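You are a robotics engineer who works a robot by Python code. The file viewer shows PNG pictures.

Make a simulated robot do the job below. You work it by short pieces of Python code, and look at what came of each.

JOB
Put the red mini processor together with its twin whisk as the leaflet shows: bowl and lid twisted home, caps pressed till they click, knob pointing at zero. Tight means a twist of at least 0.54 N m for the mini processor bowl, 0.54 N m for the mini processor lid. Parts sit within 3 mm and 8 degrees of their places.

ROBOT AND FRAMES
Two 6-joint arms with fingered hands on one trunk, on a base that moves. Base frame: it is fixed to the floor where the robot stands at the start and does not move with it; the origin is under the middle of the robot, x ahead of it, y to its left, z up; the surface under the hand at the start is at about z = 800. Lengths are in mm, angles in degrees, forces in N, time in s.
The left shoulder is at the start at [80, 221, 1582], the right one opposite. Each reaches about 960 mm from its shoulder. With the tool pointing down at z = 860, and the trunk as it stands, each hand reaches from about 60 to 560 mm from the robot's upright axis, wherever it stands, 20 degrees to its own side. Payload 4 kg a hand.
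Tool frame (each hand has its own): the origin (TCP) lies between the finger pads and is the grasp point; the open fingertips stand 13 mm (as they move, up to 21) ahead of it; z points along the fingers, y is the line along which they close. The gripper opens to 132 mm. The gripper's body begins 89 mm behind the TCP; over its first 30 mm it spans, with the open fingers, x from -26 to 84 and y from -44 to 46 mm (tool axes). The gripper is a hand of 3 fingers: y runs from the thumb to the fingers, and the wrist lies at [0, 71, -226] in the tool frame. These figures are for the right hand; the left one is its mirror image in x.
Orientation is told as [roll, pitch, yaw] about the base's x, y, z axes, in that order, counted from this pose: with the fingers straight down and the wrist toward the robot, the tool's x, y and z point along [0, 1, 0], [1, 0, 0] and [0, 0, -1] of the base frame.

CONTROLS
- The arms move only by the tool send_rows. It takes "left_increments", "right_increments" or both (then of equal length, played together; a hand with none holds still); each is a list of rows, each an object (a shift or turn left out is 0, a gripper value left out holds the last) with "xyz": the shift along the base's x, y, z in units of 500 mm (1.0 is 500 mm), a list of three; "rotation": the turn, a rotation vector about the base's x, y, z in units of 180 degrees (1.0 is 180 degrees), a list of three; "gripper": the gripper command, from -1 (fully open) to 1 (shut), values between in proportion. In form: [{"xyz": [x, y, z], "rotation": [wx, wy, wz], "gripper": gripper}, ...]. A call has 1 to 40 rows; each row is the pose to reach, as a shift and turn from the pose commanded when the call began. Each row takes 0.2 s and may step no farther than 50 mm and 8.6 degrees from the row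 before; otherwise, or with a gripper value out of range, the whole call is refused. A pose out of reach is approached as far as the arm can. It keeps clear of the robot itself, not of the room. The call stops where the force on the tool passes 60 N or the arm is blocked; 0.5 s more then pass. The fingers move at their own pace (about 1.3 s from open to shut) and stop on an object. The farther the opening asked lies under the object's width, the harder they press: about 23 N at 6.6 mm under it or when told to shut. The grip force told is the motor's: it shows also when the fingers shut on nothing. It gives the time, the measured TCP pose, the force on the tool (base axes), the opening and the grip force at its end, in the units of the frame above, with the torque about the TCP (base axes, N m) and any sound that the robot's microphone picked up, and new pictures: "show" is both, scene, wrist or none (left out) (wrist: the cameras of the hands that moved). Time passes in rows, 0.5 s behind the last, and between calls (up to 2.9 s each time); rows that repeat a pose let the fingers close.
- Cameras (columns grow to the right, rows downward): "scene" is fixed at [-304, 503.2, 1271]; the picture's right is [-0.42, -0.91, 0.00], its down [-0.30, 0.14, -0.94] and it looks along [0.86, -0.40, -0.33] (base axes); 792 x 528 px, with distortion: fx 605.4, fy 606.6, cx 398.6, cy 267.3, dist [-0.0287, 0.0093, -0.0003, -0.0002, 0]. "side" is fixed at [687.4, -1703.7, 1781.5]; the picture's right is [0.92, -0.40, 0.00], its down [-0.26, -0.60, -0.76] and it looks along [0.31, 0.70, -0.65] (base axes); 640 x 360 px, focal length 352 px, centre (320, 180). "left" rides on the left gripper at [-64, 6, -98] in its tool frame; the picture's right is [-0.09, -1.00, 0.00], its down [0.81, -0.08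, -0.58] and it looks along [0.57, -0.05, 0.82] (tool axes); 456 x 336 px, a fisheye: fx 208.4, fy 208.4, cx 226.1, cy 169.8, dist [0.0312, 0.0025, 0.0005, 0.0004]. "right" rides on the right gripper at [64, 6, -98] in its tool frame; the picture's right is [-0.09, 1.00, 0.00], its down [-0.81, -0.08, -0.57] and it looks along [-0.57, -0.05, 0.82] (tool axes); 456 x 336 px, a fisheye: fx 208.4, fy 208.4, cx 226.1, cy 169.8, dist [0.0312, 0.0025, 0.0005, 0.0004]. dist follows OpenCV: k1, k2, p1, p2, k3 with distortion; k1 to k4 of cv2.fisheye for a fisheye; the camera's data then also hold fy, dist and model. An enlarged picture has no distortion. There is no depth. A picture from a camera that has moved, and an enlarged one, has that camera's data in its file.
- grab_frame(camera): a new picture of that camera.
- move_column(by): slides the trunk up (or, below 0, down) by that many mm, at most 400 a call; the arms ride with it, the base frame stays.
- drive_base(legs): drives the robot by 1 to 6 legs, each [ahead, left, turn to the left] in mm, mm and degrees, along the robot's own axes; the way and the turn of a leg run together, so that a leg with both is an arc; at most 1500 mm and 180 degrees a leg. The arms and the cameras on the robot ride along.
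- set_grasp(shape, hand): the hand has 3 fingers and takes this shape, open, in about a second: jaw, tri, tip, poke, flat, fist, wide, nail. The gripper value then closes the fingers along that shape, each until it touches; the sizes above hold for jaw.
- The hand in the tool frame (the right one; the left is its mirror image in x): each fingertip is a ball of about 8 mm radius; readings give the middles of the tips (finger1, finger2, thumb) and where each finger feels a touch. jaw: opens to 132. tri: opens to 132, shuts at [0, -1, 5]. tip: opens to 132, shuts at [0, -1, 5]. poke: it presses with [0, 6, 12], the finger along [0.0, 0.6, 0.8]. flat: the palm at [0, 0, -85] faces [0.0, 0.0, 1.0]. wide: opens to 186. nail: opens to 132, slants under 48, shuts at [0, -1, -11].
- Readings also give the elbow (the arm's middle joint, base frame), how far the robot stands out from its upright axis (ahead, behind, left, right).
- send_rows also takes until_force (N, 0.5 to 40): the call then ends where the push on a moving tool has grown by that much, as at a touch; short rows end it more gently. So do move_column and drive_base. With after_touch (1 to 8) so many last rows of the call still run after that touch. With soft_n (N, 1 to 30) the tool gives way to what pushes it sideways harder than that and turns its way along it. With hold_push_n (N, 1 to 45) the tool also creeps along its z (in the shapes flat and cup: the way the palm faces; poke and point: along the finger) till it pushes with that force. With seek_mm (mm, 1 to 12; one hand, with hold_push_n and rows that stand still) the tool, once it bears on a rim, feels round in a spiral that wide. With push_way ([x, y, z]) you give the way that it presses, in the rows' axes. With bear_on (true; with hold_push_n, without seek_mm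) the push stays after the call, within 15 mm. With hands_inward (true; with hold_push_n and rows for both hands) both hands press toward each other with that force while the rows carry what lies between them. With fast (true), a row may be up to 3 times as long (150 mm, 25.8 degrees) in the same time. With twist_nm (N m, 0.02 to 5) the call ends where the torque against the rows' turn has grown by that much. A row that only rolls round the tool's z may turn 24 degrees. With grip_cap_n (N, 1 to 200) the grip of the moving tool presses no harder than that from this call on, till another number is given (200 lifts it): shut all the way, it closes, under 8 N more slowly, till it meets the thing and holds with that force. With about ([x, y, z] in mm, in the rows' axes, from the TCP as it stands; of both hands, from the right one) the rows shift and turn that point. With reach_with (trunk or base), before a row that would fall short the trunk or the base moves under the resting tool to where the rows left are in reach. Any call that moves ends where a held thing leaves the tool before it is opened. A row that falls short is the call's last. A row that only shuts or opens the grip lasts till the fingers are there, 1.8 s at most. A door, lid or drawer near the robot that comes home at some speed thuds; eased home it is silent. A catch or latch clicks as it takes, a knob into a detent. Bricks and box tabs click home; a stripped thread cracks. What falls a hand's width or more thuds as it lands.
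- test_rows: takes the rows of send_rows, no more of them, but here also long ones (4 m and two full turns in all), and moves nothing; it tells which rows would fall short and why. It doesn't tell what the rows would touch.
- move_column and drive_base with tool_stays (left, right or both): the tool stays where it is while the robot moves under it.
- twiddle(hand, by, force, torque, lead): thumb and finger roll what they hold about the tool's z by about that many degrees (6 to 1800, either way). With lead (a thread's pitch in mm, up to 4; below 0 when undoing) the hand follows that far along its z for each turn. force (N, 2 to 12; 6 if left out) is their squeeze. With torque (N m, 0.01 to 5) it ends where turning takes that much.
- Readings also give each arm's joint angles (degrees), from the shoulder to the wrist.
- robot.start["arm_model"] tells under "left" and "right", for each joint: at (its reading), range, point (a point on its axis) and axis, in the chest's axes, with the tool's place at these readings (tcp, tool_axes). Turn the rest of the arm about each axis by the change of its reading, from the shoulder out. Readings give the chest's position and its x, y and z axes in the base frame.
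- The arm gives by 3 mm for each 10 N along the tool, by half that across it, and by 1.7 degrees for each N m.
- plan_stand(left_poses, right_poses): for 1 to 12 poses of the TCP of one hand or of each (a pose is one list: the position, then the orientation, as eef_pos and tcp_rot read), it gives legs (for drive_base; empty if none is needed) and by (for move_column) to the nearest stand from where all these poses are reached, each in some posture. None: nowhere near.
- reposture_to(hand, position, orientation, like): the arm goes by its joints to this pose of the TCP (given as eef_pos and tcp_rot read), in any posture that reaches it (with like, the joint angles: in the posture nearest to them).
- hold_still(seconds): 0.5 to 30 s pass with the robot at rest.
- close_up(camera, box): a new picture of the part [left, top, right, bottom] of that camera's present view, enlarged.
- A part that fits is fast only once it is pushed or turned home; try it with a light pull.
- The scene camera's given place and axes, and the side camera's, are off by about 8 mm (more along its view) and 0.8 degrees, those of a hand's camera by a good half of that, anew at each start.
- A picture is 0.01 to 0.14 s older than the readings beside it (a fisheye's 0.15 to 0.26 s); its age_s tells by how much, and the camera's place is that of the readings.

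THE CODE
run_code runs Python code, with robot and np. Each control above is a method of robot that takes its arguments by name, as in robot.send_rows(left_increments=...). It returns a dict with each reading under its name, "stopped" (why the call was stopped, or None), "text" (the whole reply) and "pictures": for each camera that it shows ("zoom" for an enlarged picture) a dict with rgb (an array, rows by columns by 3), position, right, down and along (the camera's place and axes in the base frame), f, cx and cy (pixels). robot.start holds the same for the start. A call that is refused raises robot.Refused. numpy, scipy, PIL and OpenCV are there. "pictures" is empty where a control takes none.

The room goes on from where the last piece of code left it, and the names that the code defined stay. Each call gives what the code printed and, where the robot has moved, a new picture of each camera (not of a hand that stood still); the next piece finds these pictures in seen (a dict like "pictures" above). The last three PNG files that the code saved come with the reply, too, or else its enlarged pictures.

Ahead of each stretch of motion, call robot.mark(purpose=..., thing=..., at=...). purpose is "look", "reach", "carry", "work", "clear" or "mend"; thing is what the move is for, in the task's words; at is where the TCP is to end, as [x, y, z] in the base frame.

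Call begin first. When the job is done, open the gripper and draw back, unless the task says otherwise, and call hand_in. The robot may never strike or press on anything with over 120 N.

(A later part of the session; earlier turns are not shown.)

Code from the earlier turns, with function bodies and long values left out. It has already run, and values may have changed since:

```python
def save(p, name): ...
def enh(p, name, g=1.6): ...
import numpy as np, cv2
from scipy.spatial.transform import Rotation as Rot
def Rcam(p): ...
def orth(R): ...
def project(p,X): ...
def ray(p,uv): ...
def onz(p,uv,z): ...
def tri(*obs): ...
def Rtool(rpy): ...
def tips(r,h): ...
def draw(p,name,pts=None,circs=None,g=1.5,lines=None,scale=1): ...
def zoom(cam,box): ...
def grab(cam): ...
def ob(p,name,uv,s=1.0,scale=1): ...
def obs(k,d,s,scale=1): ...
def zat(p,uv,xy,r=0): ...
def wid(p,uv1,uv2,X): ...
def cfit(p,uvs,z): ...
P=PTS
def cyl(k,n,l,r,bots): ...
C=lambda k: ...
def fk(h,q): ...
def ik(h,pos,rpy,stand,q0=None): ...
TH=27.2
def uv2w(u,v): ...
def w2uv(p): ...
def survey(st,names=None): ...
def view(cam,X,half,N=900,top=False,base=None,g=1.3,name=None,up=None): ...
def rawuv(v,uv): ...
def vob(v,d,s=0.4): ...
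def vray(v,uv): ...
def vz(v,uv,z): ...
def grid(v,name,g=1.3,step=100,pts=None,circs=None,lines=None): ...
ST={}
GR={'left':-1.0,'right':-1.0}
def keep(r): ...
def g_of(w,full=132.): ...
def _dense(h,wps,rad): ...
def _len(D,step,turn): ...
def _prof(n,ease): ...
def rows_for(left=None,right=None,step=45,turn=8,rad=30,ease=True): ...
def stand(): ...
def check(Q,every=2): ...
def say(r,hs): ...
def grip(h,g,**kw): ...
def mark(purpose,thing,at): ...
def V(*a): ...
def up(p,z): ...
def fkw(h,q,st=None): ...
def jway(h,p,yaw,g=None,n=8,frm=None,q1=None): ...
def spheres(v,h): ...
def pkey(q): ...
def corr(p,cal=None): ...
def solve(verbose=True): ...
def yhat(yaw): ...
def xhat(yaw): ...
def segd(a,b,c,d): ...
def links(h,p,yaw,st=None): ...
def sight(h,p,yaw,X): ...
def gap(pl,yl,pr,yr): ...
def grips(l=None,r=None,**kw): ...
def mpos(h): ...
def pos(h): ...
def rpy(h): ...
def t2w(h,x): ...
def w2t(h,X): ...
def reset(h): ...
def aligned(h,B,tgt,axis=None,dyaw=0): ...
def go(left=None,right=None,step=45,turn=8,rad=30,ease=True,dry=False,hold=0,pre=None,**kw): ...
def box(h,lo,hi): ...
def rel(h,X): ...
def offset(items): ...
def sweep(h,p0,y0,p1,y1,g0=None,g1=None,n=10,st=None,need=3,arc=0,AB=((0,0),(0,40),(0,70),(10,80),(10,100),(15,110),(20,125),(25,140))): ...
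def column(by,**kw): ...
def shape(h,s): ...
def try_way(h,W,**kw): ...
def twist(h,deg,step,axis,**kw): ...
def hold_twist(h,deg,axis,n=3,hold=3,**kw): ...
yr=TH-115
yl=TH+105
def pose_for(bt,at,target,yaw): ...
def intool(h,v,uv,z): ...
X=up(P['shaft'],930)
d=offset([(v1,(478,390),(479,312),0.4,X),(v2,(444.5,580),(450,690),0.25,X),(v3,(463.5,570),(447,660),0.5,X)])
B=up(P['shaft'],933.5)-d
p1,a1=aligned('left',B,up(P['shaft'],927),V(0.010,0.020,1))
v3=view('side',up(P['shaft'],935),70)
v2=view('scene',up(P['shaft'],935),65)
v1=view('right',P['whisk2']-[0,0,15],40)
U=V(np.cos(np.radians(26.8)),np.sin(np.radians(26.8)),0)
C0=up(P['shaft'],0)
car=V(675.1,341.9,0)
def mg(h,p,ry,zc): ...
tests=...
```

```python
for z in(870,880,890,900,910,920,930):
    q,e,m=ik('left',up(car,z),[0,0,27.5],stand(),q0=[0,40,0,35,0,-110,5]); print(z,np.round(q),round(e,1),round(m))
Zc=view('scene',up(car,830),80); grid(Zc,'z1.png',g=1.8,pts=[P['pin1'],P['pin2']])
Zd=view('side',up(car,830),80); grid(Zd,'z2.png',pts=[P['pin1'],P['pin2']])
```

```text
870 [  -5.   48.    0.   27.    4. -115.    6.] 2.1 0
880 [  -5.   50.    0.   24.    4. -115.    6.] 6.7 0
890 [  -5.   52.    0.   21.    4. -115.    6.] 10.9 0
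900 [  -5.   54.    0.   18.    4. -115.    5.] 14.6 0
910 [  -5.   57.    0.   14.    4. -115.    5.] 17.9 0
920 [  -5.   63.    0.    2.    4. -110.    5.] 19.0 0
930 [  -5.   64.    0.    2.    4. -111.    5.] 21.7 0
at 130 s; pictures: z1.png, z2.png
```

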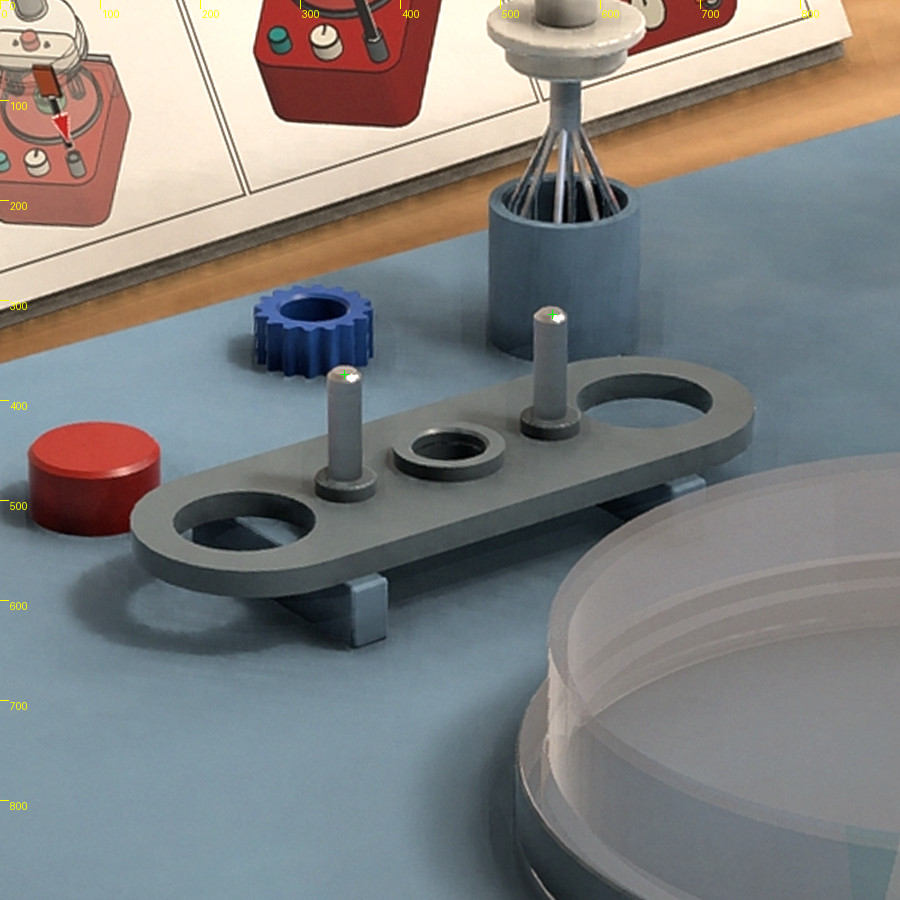

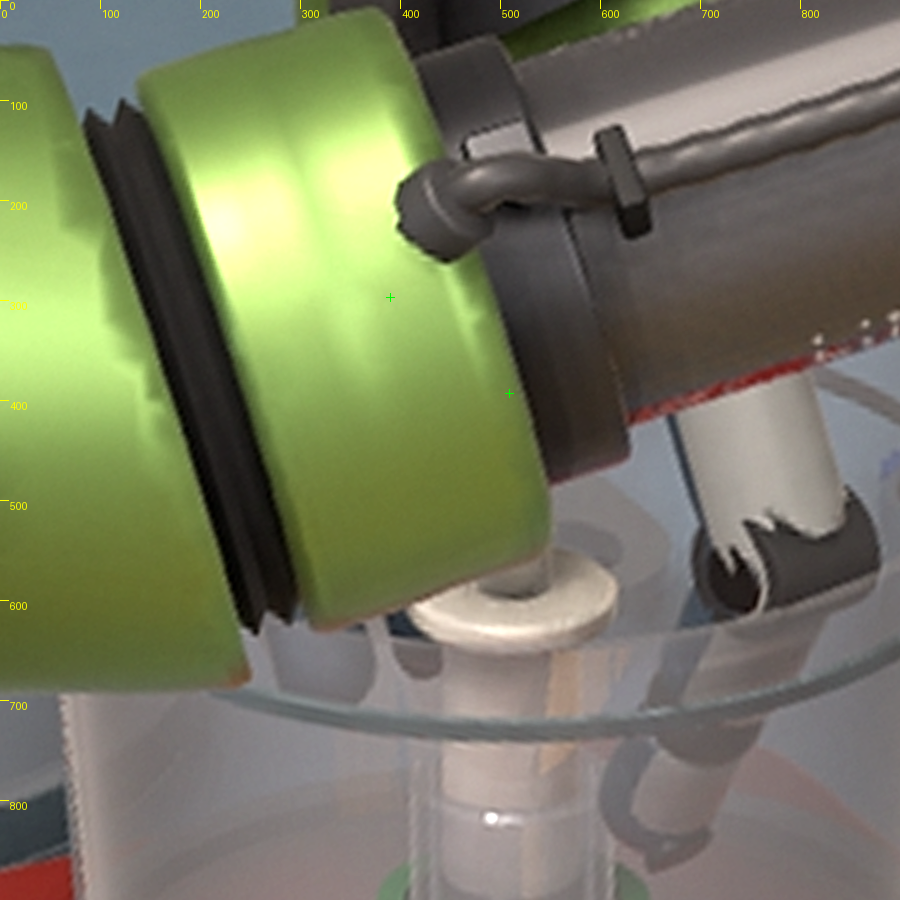

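```python
def lean(yaw,a): return (Rot.from_rotvec(-xhat(yaw)*np.radians(a))*Rot.from_euler('z',yaw,degrees=True)).as_euler('xyz',degrees=True)
print(Rtool(lean(27.5,5))[:,2])
for a in(3,5,7):
    for zc in(1405,1415,1425,1435,1442):
        out=[]
        for z in(831,850,870):
            q,e,m=ik('left',up(car,z),lean(27.5,a),(*stand()[:3],zc),q0=[0,40,0,35,0,-110,5]); out.append((round(q[3]),round(q[5]),round(e,1)))
        print(a,zc,out)
raw=lambda v,uv: rawuv(v,uv)
print('collar top z',zat(Zc['raw'],raw(Zc,(448,443))[0],car),'pin collar',zat(Zc['raw'],raw(Zc,(345,480))[0],P['pin1']))
for z in(827,828,829): print(z,[np.round(w2uv(x)-w2uv(car),1) for x in vz(Zc,[(245,520),(644,400),(450,535),(420,405)],z)])
print('hole dia',wid(Zc['raw'],*raw(Zc,[(174,522),(316,520)]),[654,382,828]),'centre',wid(Zc['raw'],*raw(Zc,[(409,444),(487,443)]),up(car,830)),'thick',26*Zc['mmpp']/0.92)
```

```text
[ 0.1  0.  -1. ]
3 1405 [(32, -115, 6.6), (26, -115, 16.4), (19, -115, 24.6)]
3 1415 [(35, -115, 0.7), (29, -115, 11.5), (22, -115, 20.8)]
3 1425 [(31, -112, 0.0), (33, -115, 6.1), (26, -115, 16.4)]
3 1435 [(26, -109, 0.0), (35, -115, 0.1), (29, -115, 11.5)]
3 1442 [(19, -105, 0.0), (32, -113, 0.0), (32, -115, 7.8)]
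5 1405 [(37, -115, 9.3), (30, -115, 20.2), (22, -115, 29.3)]
5 1415 [(39, -115, 2.8), (34, -115, 14.7), (26, -115, 25.1)]
5 1425 [(38, -113, 0.0), (37, -115, 8.6), (30, -115, 20.2)]
5 1435 [(34, -111, 0.0), (39, -115, 2.1), (34, -115, 14.7)]
5 1442 [(30, -108, 0.0), (39, -114, 0.0), (36, -115, 10.5)]
7 1405 [(42, -115, 10.8), (35, -115, 23.2), (25, -115, 33.6)]
7 1415 [(44, -115, 3.8), (39, -115, 16.9), (30, -115, 28.8)]
7 1425 [(43, -114, 0.0), (42, -115, 10.1), (35, -115, 23.2)]
7 1435 [(40, -111, 0.0), (44, -115, 3.1), (39, -115, 16.9)]
7 1442 [(37, -110, 0.0), (44, -114, 0.0), (41, -115, 12.2)]
collar top z 831.3 pin collar 830.3
827 [array([ 2.5, 42.6]), array([  1.9, -45.7]), array([-23.8,  17.7]), array([ 24.5, -11.6])]
828 [array([ 0.7, 43.9]), array([  0.2, -44.2]), array([-25.6,  18.9]), array([ 22.7, -10.2])]
829 [array([-1.1, 45.1]), array([ -1.6, -42.8]), array([-27.3,  20.2]), array([20.8, -8.9])]
hole dia 24.7 centre 13.9 thick 5.024154589371981
at 130 s; pictures: none, as the robot has not moved
```

```python
w2=rel('right',vz(v1,(448,520),889+(mpos('right')-pos('right'))[2])); print(w2)
w2=(w2+P['whisk2'])/2
gw=up(w2,889.7)-0.8*yhat(yr)
pl=pos('left')+2.5*yhat(yl)
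mark('reach','whisk',gw)
r=go([(up(pl,955),[0.5,-2,yl]),(up(pl,1008),yl)],[(gw,yr,g_of(26))],step=25,rad=10,hold=1)
v1=view('right',P['whisk2']-[0,0,8],35); grid(v1,'z1.png',pts=[P['whisk2']]+list(tips(ST,'right')))
v2=view('scene',up(P['shaft'],950),65); grid(v2,'z2.png',pts=[P['coupT']],g=1.8)
```

```text
[864.8 -88.9 889. ]
  (left est [ 686.6   25.  1008.4] meas-plan [-1.  -0.4  1. ] [ 0.  -0.1  0.2] )
  (right est [863.7 -88.8 889.9] meas-plan [-1.1 -1.5  0.5] [-0.1  0.1  0. ] )
left t 131.5 pos [685.9, 24.8, 1009.0] rot [0.0, -0.1, 132.4] F [0.3, 0.2, -0.1] T [-0.01, 0.02, -0.02] w 46.5 grip 0.1 tips [[-11.6, 29.7, 4.9], [11.9, 30.7, 4.9], [0.3, -33.2, 4.1]] chest z 1442.1
right t 131.5 pos [863.0, -89.8, 890.2] rot [-0.1, 0.1, -87.8] F [-0.9, 0.9, 0.2] T [-0.03, 0.0, -0.01] w 25.2 grip 0.1 tips [[12.6, 21.6, 7.1], [-11.9, 20.5, 5.2], [-0.4, -21.9, 3.9]] chest z 1442.1
  > left joints allow a turn about the tool's z of: [50.0, -20.0]
  > right joints allow a turn about the tool's z of: [60.0, -40.0]
at 132 s; pictures: scene, right, left, side, z1.png, z2.png
```

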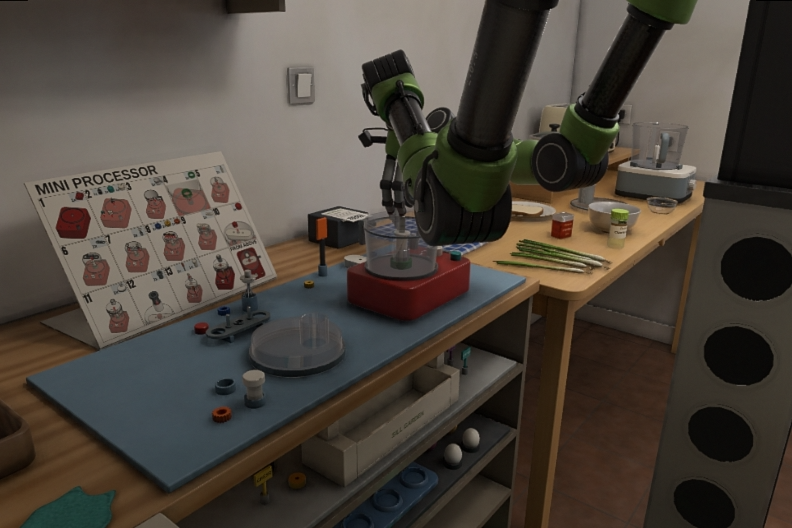

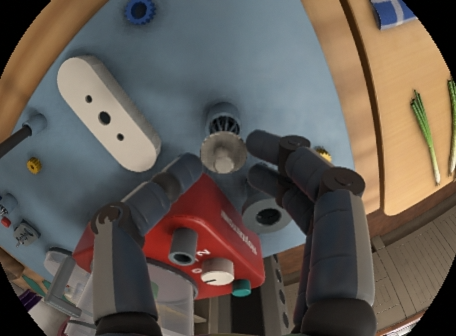

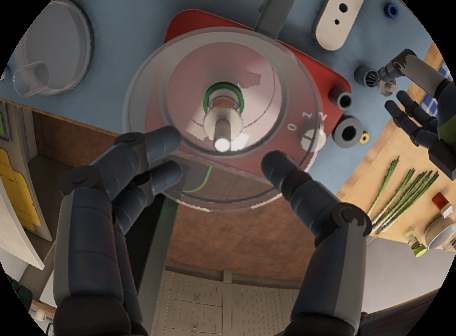

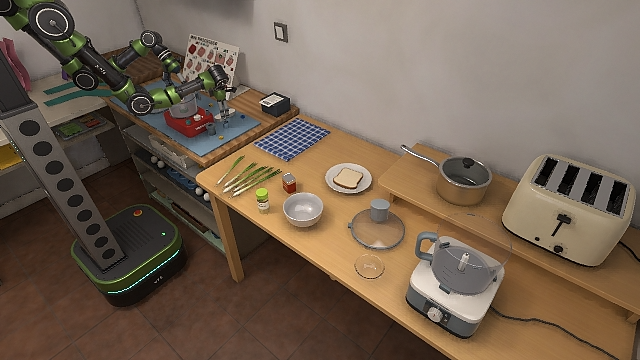

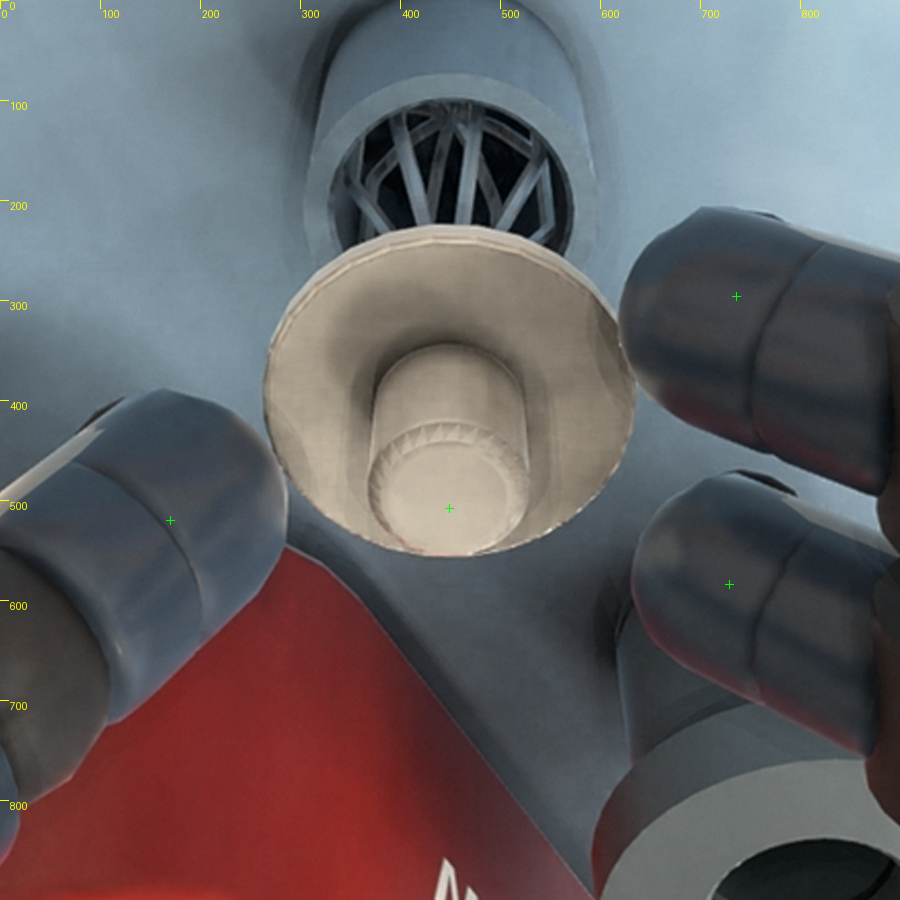

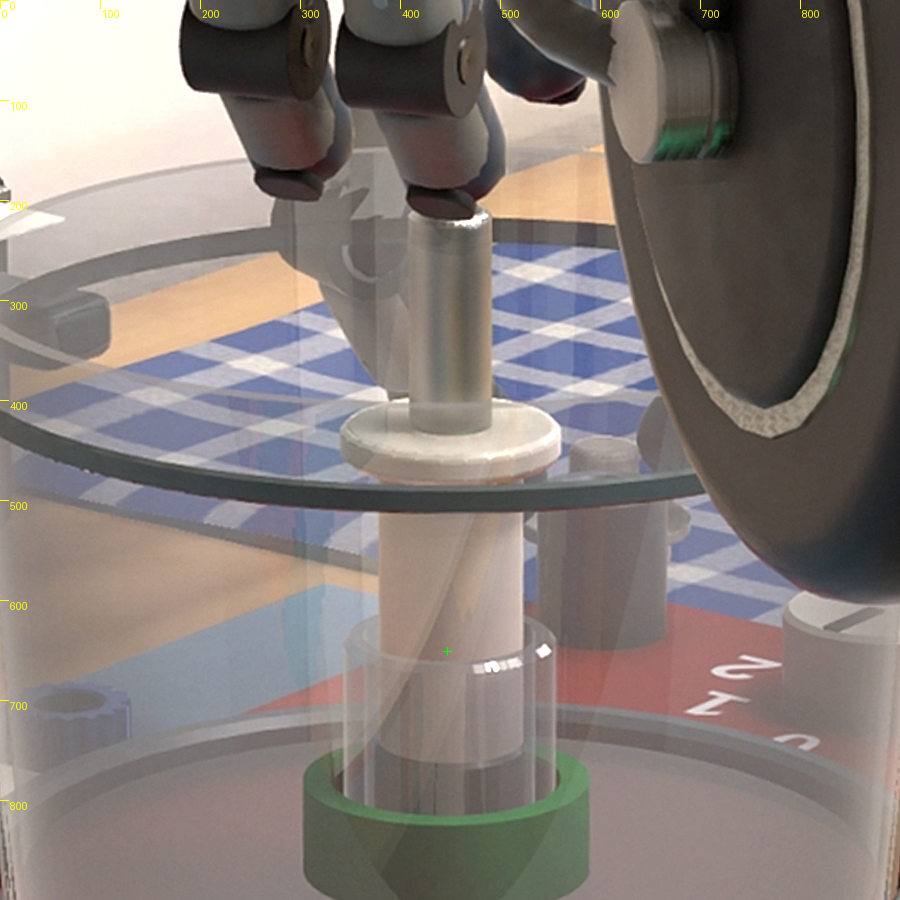

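```python
s=open('helpers.py').read()
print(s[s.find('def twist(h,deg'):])
for c,n in(('scene','z1.png'),('side','z2.png'),('right','z3.png')):
    p=grab(c); draw(p,n,g=1.2,scale=2 if c!='scene' else 1.5)
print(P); print(pos('left'),rpy('left'),pos('right'),rpy('right'),GR, stand())
import glob; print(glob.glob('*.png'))
```

```text
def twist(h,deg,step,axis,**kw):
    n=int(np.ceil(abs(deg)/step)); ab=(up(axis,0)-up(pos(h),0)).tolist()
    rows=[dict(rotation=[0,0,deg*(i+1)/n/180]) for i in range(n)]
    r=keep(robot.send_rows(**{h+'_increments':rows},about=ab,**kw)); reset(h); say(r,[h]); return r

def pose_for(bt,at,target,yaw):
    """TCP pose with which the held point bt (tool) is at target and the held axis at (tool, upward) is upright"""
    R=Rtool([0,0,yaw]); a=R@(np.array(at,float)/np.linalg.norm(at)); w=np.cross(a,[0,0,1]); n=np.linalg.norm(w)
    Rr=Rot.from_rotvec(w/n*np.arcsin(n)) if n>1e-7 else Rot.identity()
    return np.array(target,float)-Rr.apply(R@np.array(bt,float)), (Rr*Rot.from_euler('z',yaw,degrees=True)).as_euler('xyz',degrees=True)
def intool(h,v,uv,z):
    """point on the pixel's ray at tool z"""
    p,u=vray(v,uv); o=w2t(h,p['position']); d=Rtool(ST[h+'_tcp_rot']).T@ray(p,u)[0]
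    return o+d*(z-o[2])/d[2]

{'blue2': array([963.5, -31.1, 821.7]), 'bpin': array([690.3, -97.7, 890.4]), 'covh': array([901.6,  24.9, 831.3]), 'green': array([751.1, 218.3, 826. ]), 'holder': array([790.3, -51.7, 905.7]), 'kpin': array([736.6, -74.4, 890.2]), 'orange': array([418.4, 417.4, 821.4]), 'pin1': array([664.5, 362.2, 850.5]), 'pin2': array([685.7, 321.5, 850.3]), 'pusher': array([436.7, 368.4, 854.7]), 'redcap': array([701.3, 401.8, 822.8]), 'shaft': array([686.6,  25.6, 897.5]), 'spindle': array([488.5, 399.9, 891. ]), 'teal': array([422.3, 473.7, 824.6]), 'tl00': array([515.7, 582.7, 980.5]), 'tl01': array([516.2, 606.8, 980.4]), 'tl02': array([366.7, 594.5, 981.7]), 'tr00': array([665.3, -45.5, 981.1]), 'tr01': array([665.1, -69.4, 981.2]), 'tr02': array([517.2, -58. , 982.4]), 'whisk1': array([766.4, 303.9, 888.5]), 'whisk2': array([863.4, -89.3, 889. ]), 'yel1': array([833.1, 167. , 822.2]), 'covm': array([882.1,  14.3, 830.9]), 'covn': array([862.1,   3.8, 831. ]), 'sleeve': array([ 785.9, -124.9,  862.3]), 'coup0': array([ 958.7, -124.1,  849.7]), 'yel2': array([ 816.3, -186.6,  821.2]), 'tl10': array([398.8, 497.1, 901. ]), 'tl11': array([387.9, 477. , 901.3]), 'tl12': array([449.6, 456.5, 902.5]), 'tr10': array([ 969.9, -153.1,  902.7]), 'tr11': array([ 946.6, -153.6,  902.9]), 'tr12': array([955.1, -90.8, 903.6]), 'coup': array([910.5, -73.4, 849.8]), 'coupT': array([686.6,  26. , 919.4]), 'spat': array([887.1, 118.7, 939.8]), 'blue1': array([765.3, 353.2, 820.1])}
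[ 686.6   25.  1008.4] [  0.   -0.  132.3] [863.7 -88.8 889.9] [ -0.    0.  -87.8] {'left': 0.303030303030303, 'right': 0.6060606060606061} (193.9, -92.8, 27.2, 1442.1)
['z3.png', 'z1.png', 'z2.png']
at 132 s; pictures: z1.png, z2.png, z3.png
```

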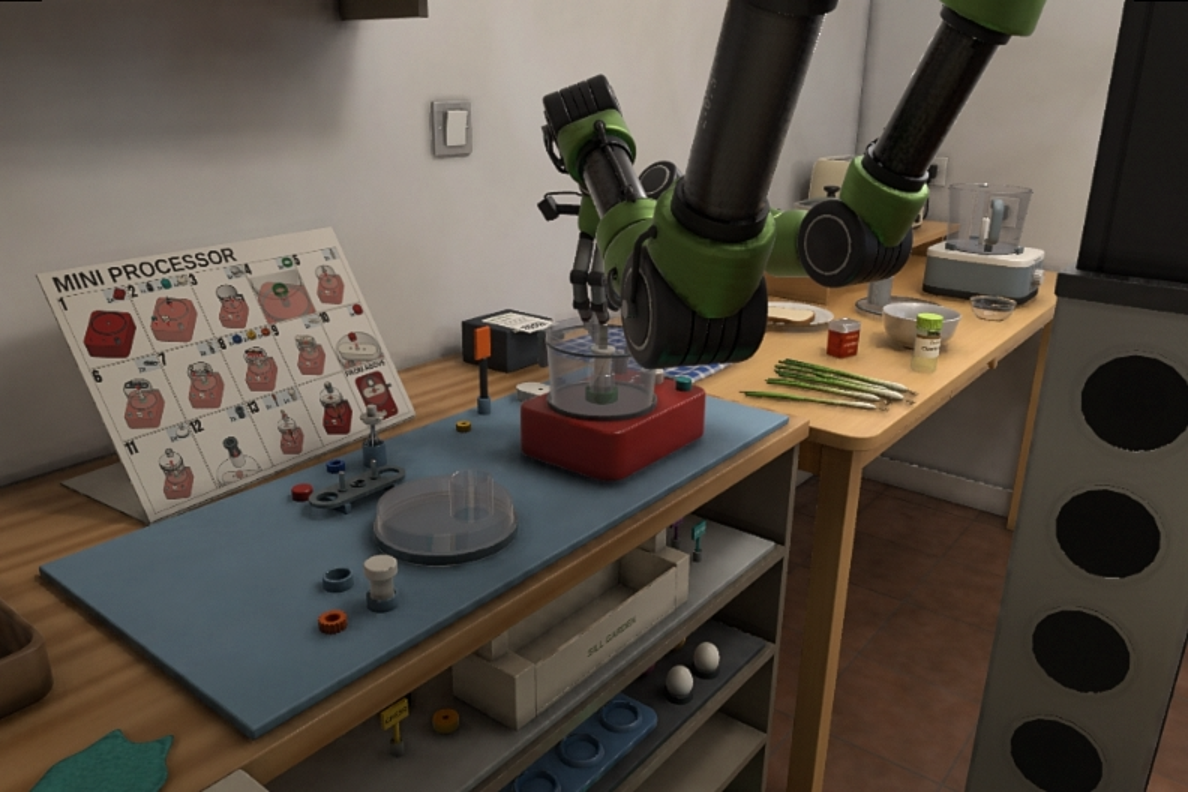

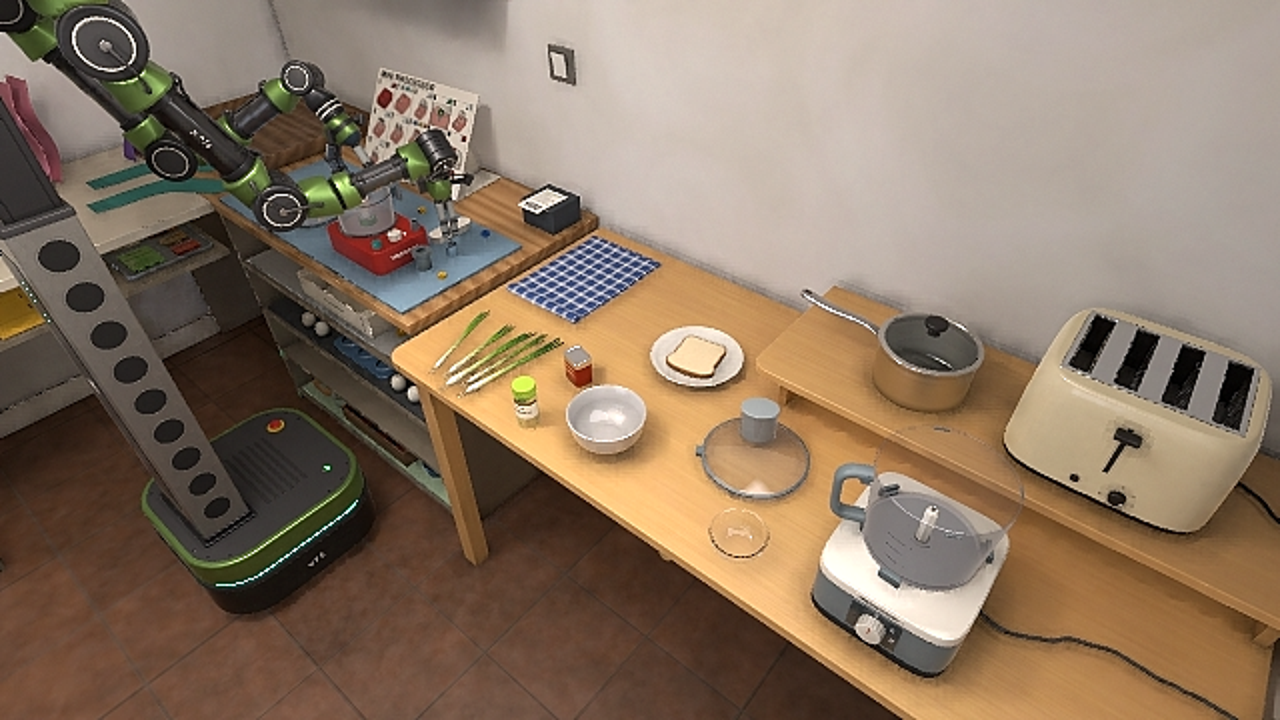

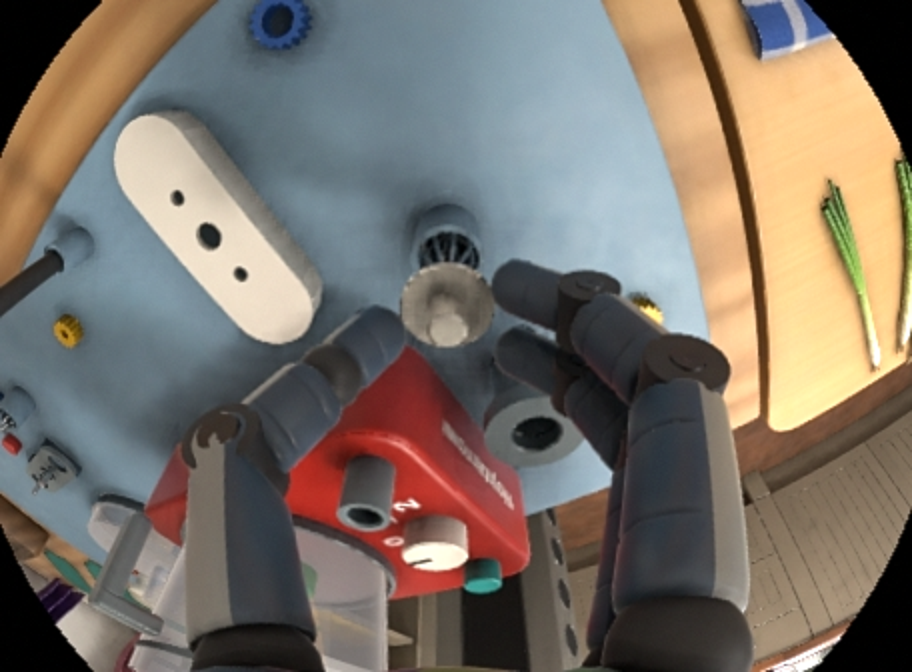

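```python
p=zoom('scene',[55,228,160,298]); draw(p,'z1.png',g=1.5)
p=zoom('scene',[145,208,250,278]); draw(p,'z2.png',g=1.5)
p=zoom('scene',[190,190,295,300]); draw(p,'z3.png',g=1.5)
print(p['rgb'].shape)
```

```text
(524, 792, 3)
at 132 s; pictures: z1.png, z2.png, z3.png
```

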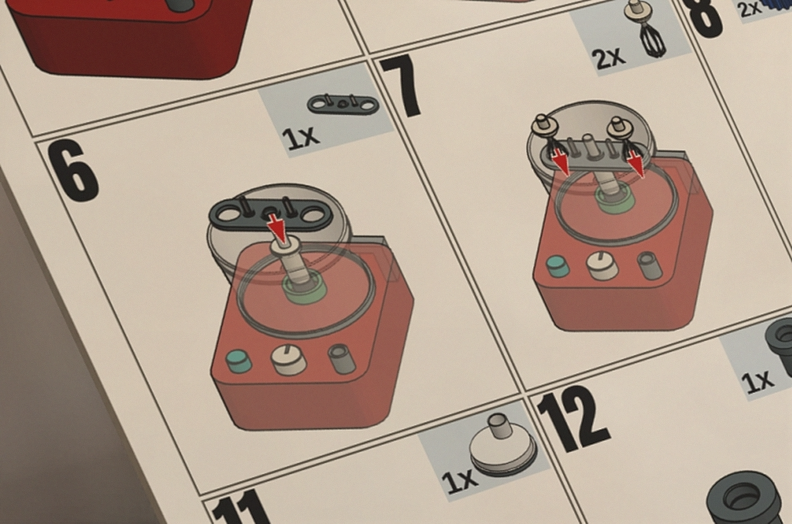

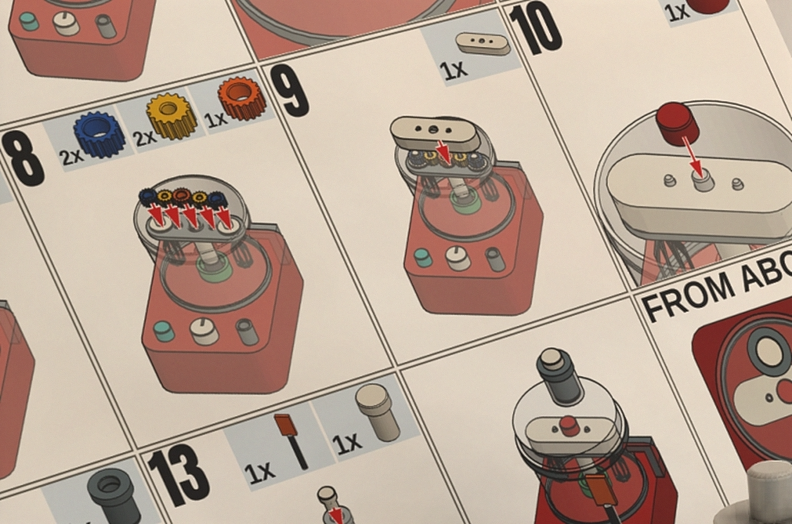

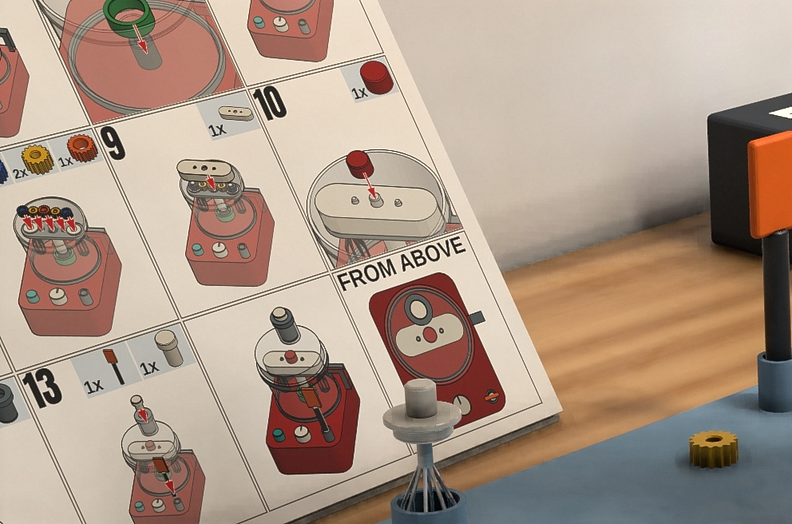

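```python
mark('reach','twin whisk: whisk',pos('right'))
r=grips(r=1.0,grip_cap_n=5)
b=grab('right'); v=view('right',V(863.4,-89.3,872),45,base=b); grid(v,'z1.png',pts=[V(863.4,-89.3,889)])
v2=view('side',V(863.4,-89.3,860),60); grid(v2,'z2.png',pts=[V(863.4,-89.3,889)])
print(car, lean(27.5,3.5), lean(TH+35,3.5))
import inspect
```

```text
right t 132.7 pos [863.5, -89.8, 890.1] rot [-0.1, 0.1, -87.8] F [-0.8, -0.6, 0.4] T [-0.03, 0.02, -0.02] w 9.1 grip 4.3 tips [[11.4, 12.6, 5.9], [-12.4, 13.1, 6.0], [0.9, -14.4, 3.2]] chest z 1442.1
  > left_mean force: [-0.12, -0.07, -0.24]
  > right_mean force: [0.26, 0.04, 0.04]
  > right_touch: [[7.0, 12.4, 15.3], [-6.9, 10.9, 14.2], [0.1, -13.9, 12.4]]
  > right joints allow a turn about the tool's z of: [60.0, -40.0]
[675.1 341.9   0. ] [ 0.  -3.5 27.5] [ 0.  -3.5 62.2]
at 133 s; pictures: scene, right, side, z1.png, z2.png
```

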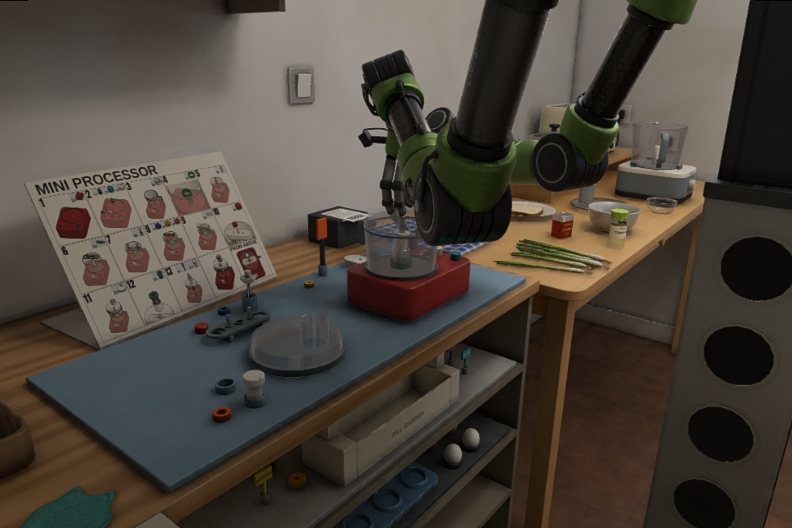

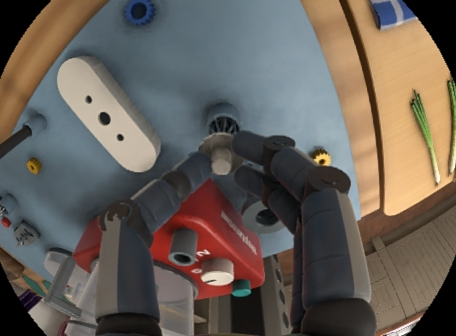

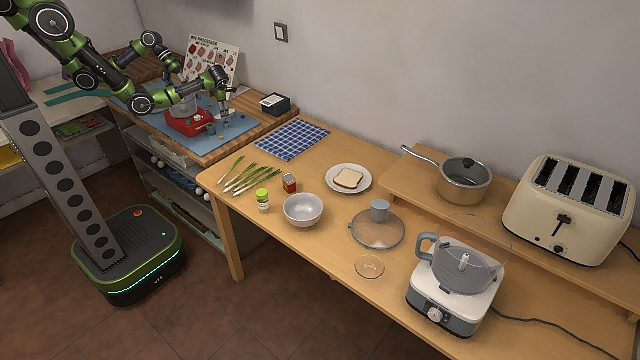

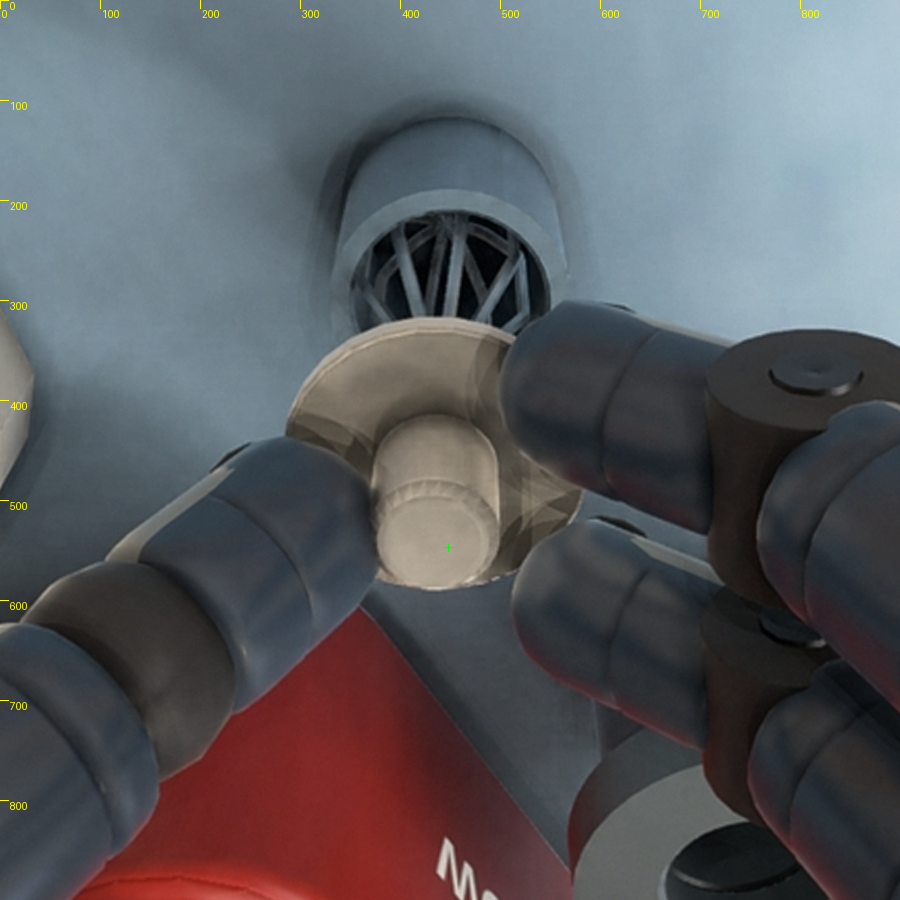

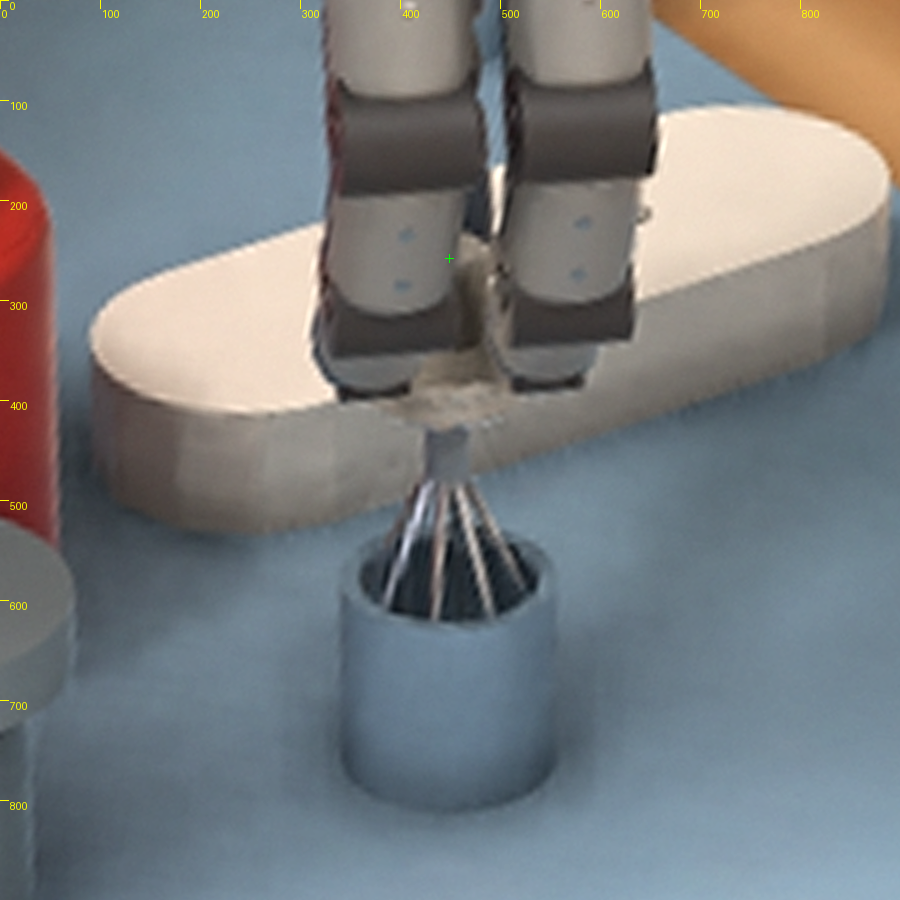

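```python
p=pos('right')+[0,0,2.2]
mark('reach','twin whisk: whisk',p)
r=go(right=[(p,None,1.0)],hold=2)
b=grab('right'); v=view('right',V(863.4,-89.3,872),45,base=b); grid(v,'z1.png',pts=[V(863.4,-89.3,889)])
v2=view('side',V(863.4,-89.3,860),60); grid(v2,'z2.png',pts=[V(863.4,-89.3,889)])
```

```text
(right est [863.  -88.8 892.2] meas-plan [-1.9  0.2  0.2] [-0.1 -0.   0. ] )
right t 133.4 pos [861.8, -88.6, 892.3] rot [-0.1, 0.0, -87.8] F [0.7, -1.0, -1.5] T [-0.03, -0.02, 0.02] w 9.8 grip 4.7 tips [[11.4, 12.6, 5.9], [-12.4, 13.1, 6.0], [0.9, -14.4, 3.2]] chest z 1442.1
  > left_mean force: [-0.09, -0.4, -0.15]
  > right_mean force: [0.12, -0.72, -1.02]
  > right_touch: [[6.8, 11.8, 15.2], [-6.8, 11.1, 14.2], [0.3, -14.2, 11.2]]
  > right joints allow a turn about the tool's z of: [60.0, -40.0]
at 133 s; pictures: scene, side, z1.png, z2.png
```

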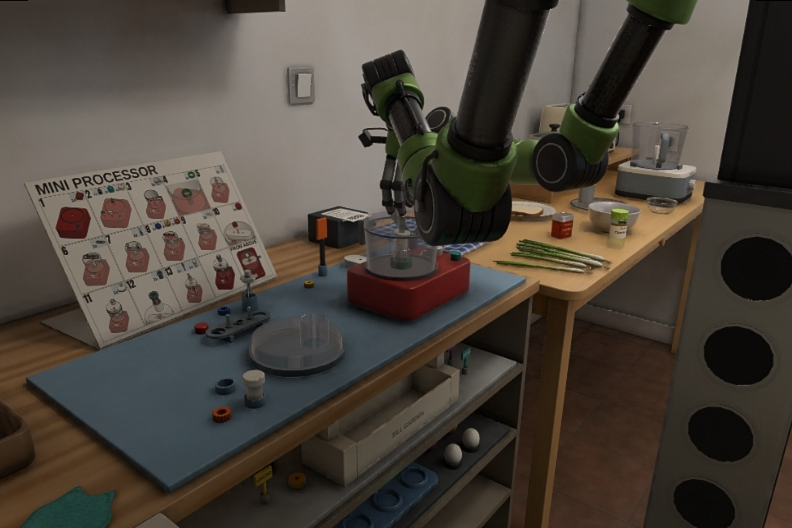

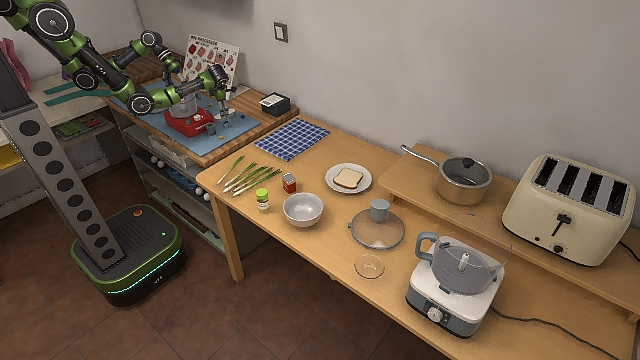

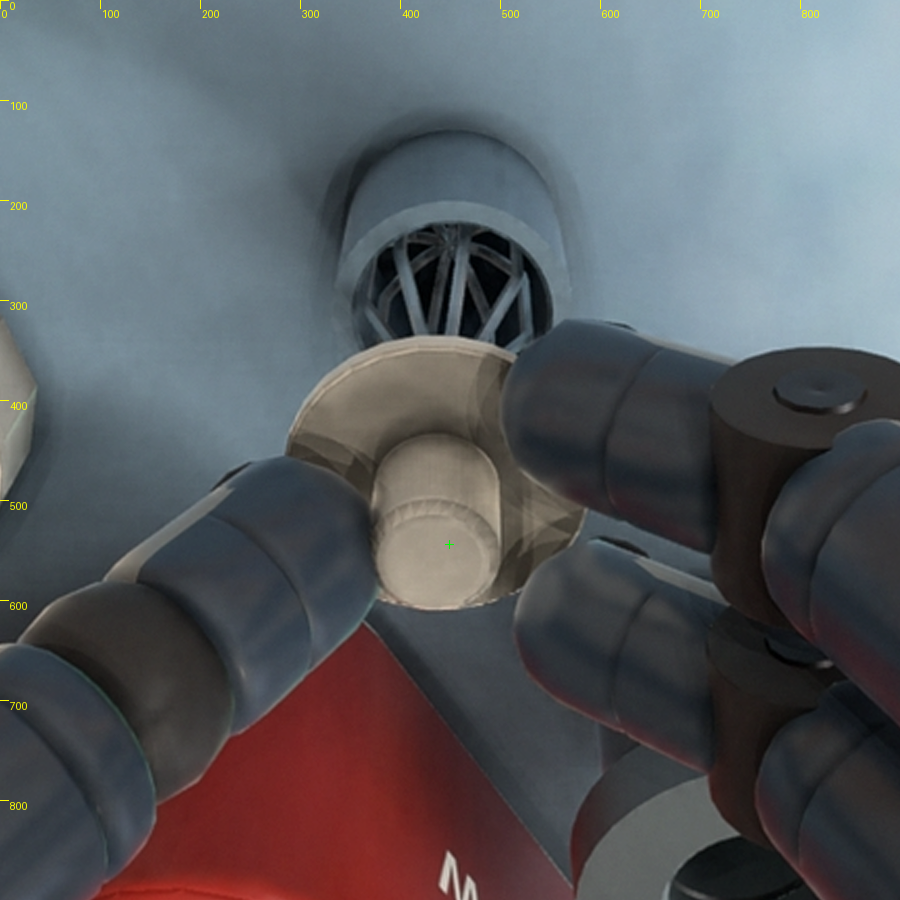

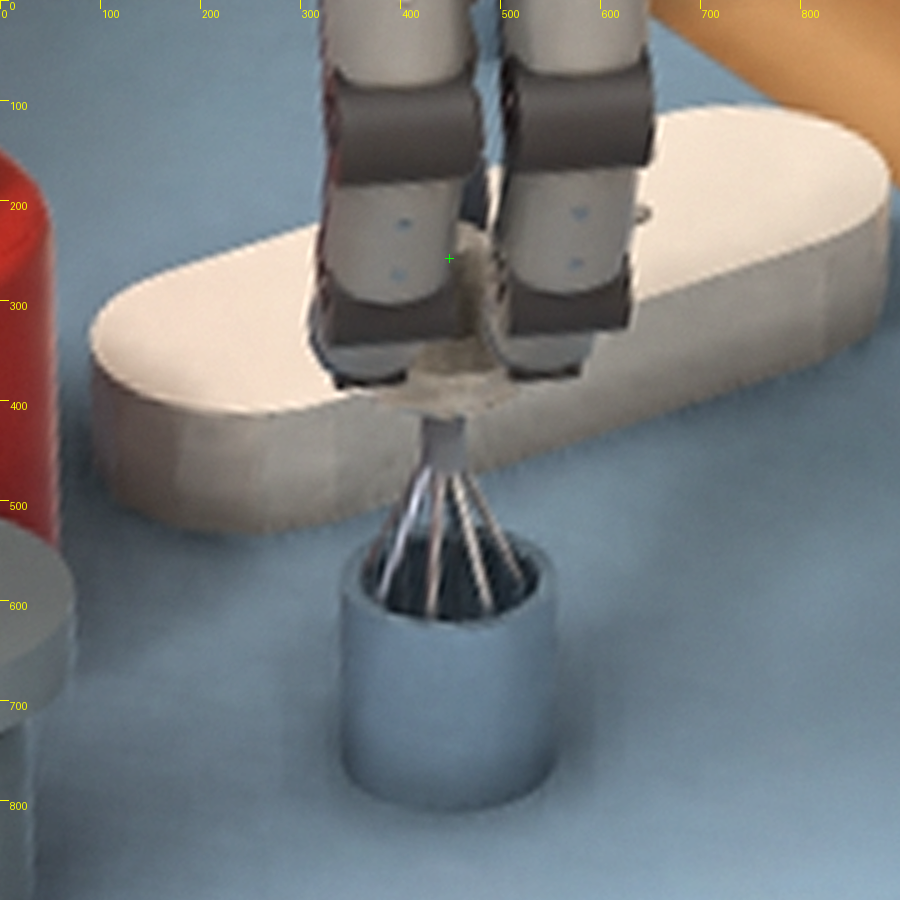

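```python
Lw=[(V(682,170,1008),TH+85,g_of(56)),(up(car,905),lean(TH+50,3.5),g_of(66)),(up(car,866),lean(TH+35,3.5),g_of(66))]
Rw=[(pos('right')+[0.5,0,14],None,1.0)]
go(left=Lw,right=Rw,rad=[80,25],dry=True)
mark('reach','carrier plate',up(car,866))
r=go(left=Lw,right=Rw,rad=[80,25],hold=1)
b=grab('right'); v=view('right',t2w('right',[0,0,25]),45,base=b); grid(v,'z1.png')
v2=view('side',V(863.4,-89.3,865),60); grid(v2,'z2.png')
bl=grab('left'); v3=view('left',up(car,828),80,top=True,base=bl); grid(v3,'z3.png',pts=[up(car,828),P['pin1'],P['pin2']],circs=[(*car[:2],828,7)])
```

```text
left rows 11 joint margins [26, 16, 6, 1, 1, 2, 2] end q [  -2.   37.    0.   46.   23. -113.   41.]
right rows 11 joint margins [24, 23, 23, 23, 22, 22, 22] end q [ 17.  20.   0.  80.  39. -93. 103.]
every row is in reach
left 
  (left est [674.9 342.4 866.1] meas-plan [-0.7  1.4  0.4] [-0.1  0.2  0.1] )
  (right est [863.5 -88.5 906.3] meas-plan [-0.1  0.7  0.5] [ 0.1 -0.   0. ] )
left t 136.1 pos [674.4, 343.3, 866.4] rot [-0.1, -3.3, 62.3] F [0.0, -0.8, -0.6] T [-0.01, -0.01, 0.01] w 65.2 grip 0.1 tips [[-12.6, 41.3, 5.1], [11.6, 39.5, 5.1], [0.5, -42.3, 4.4]] chest z 1441.5
right t 136.1 pos [863.4, -88.1, 906.7] rot [0.0, 0.0, -87.8] F [-0.4, 0.1, -0.7] T [-0.05, -0.01, 0.01] w 10.2 grip 5.3 tips [[11.4, 12.6, 5.9], [-12.1, 11.6, 4.5], [0.9, -14.4, 3.2]] chest z 1441.5
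  > right_touch: [[6.6, 12.1, 15.1], [-6.9, 11.8, 13.6], [0.0, -9.2, 5.7]]
  > left joints allow a turn about the tool's z of: [0.0, -130.0]
  > right joints allow a turn about the tool's z of: [60.0, -40.0]
at 136 s; pictures: scene, right, left, side, z1.png, z2.png, z3.png
```

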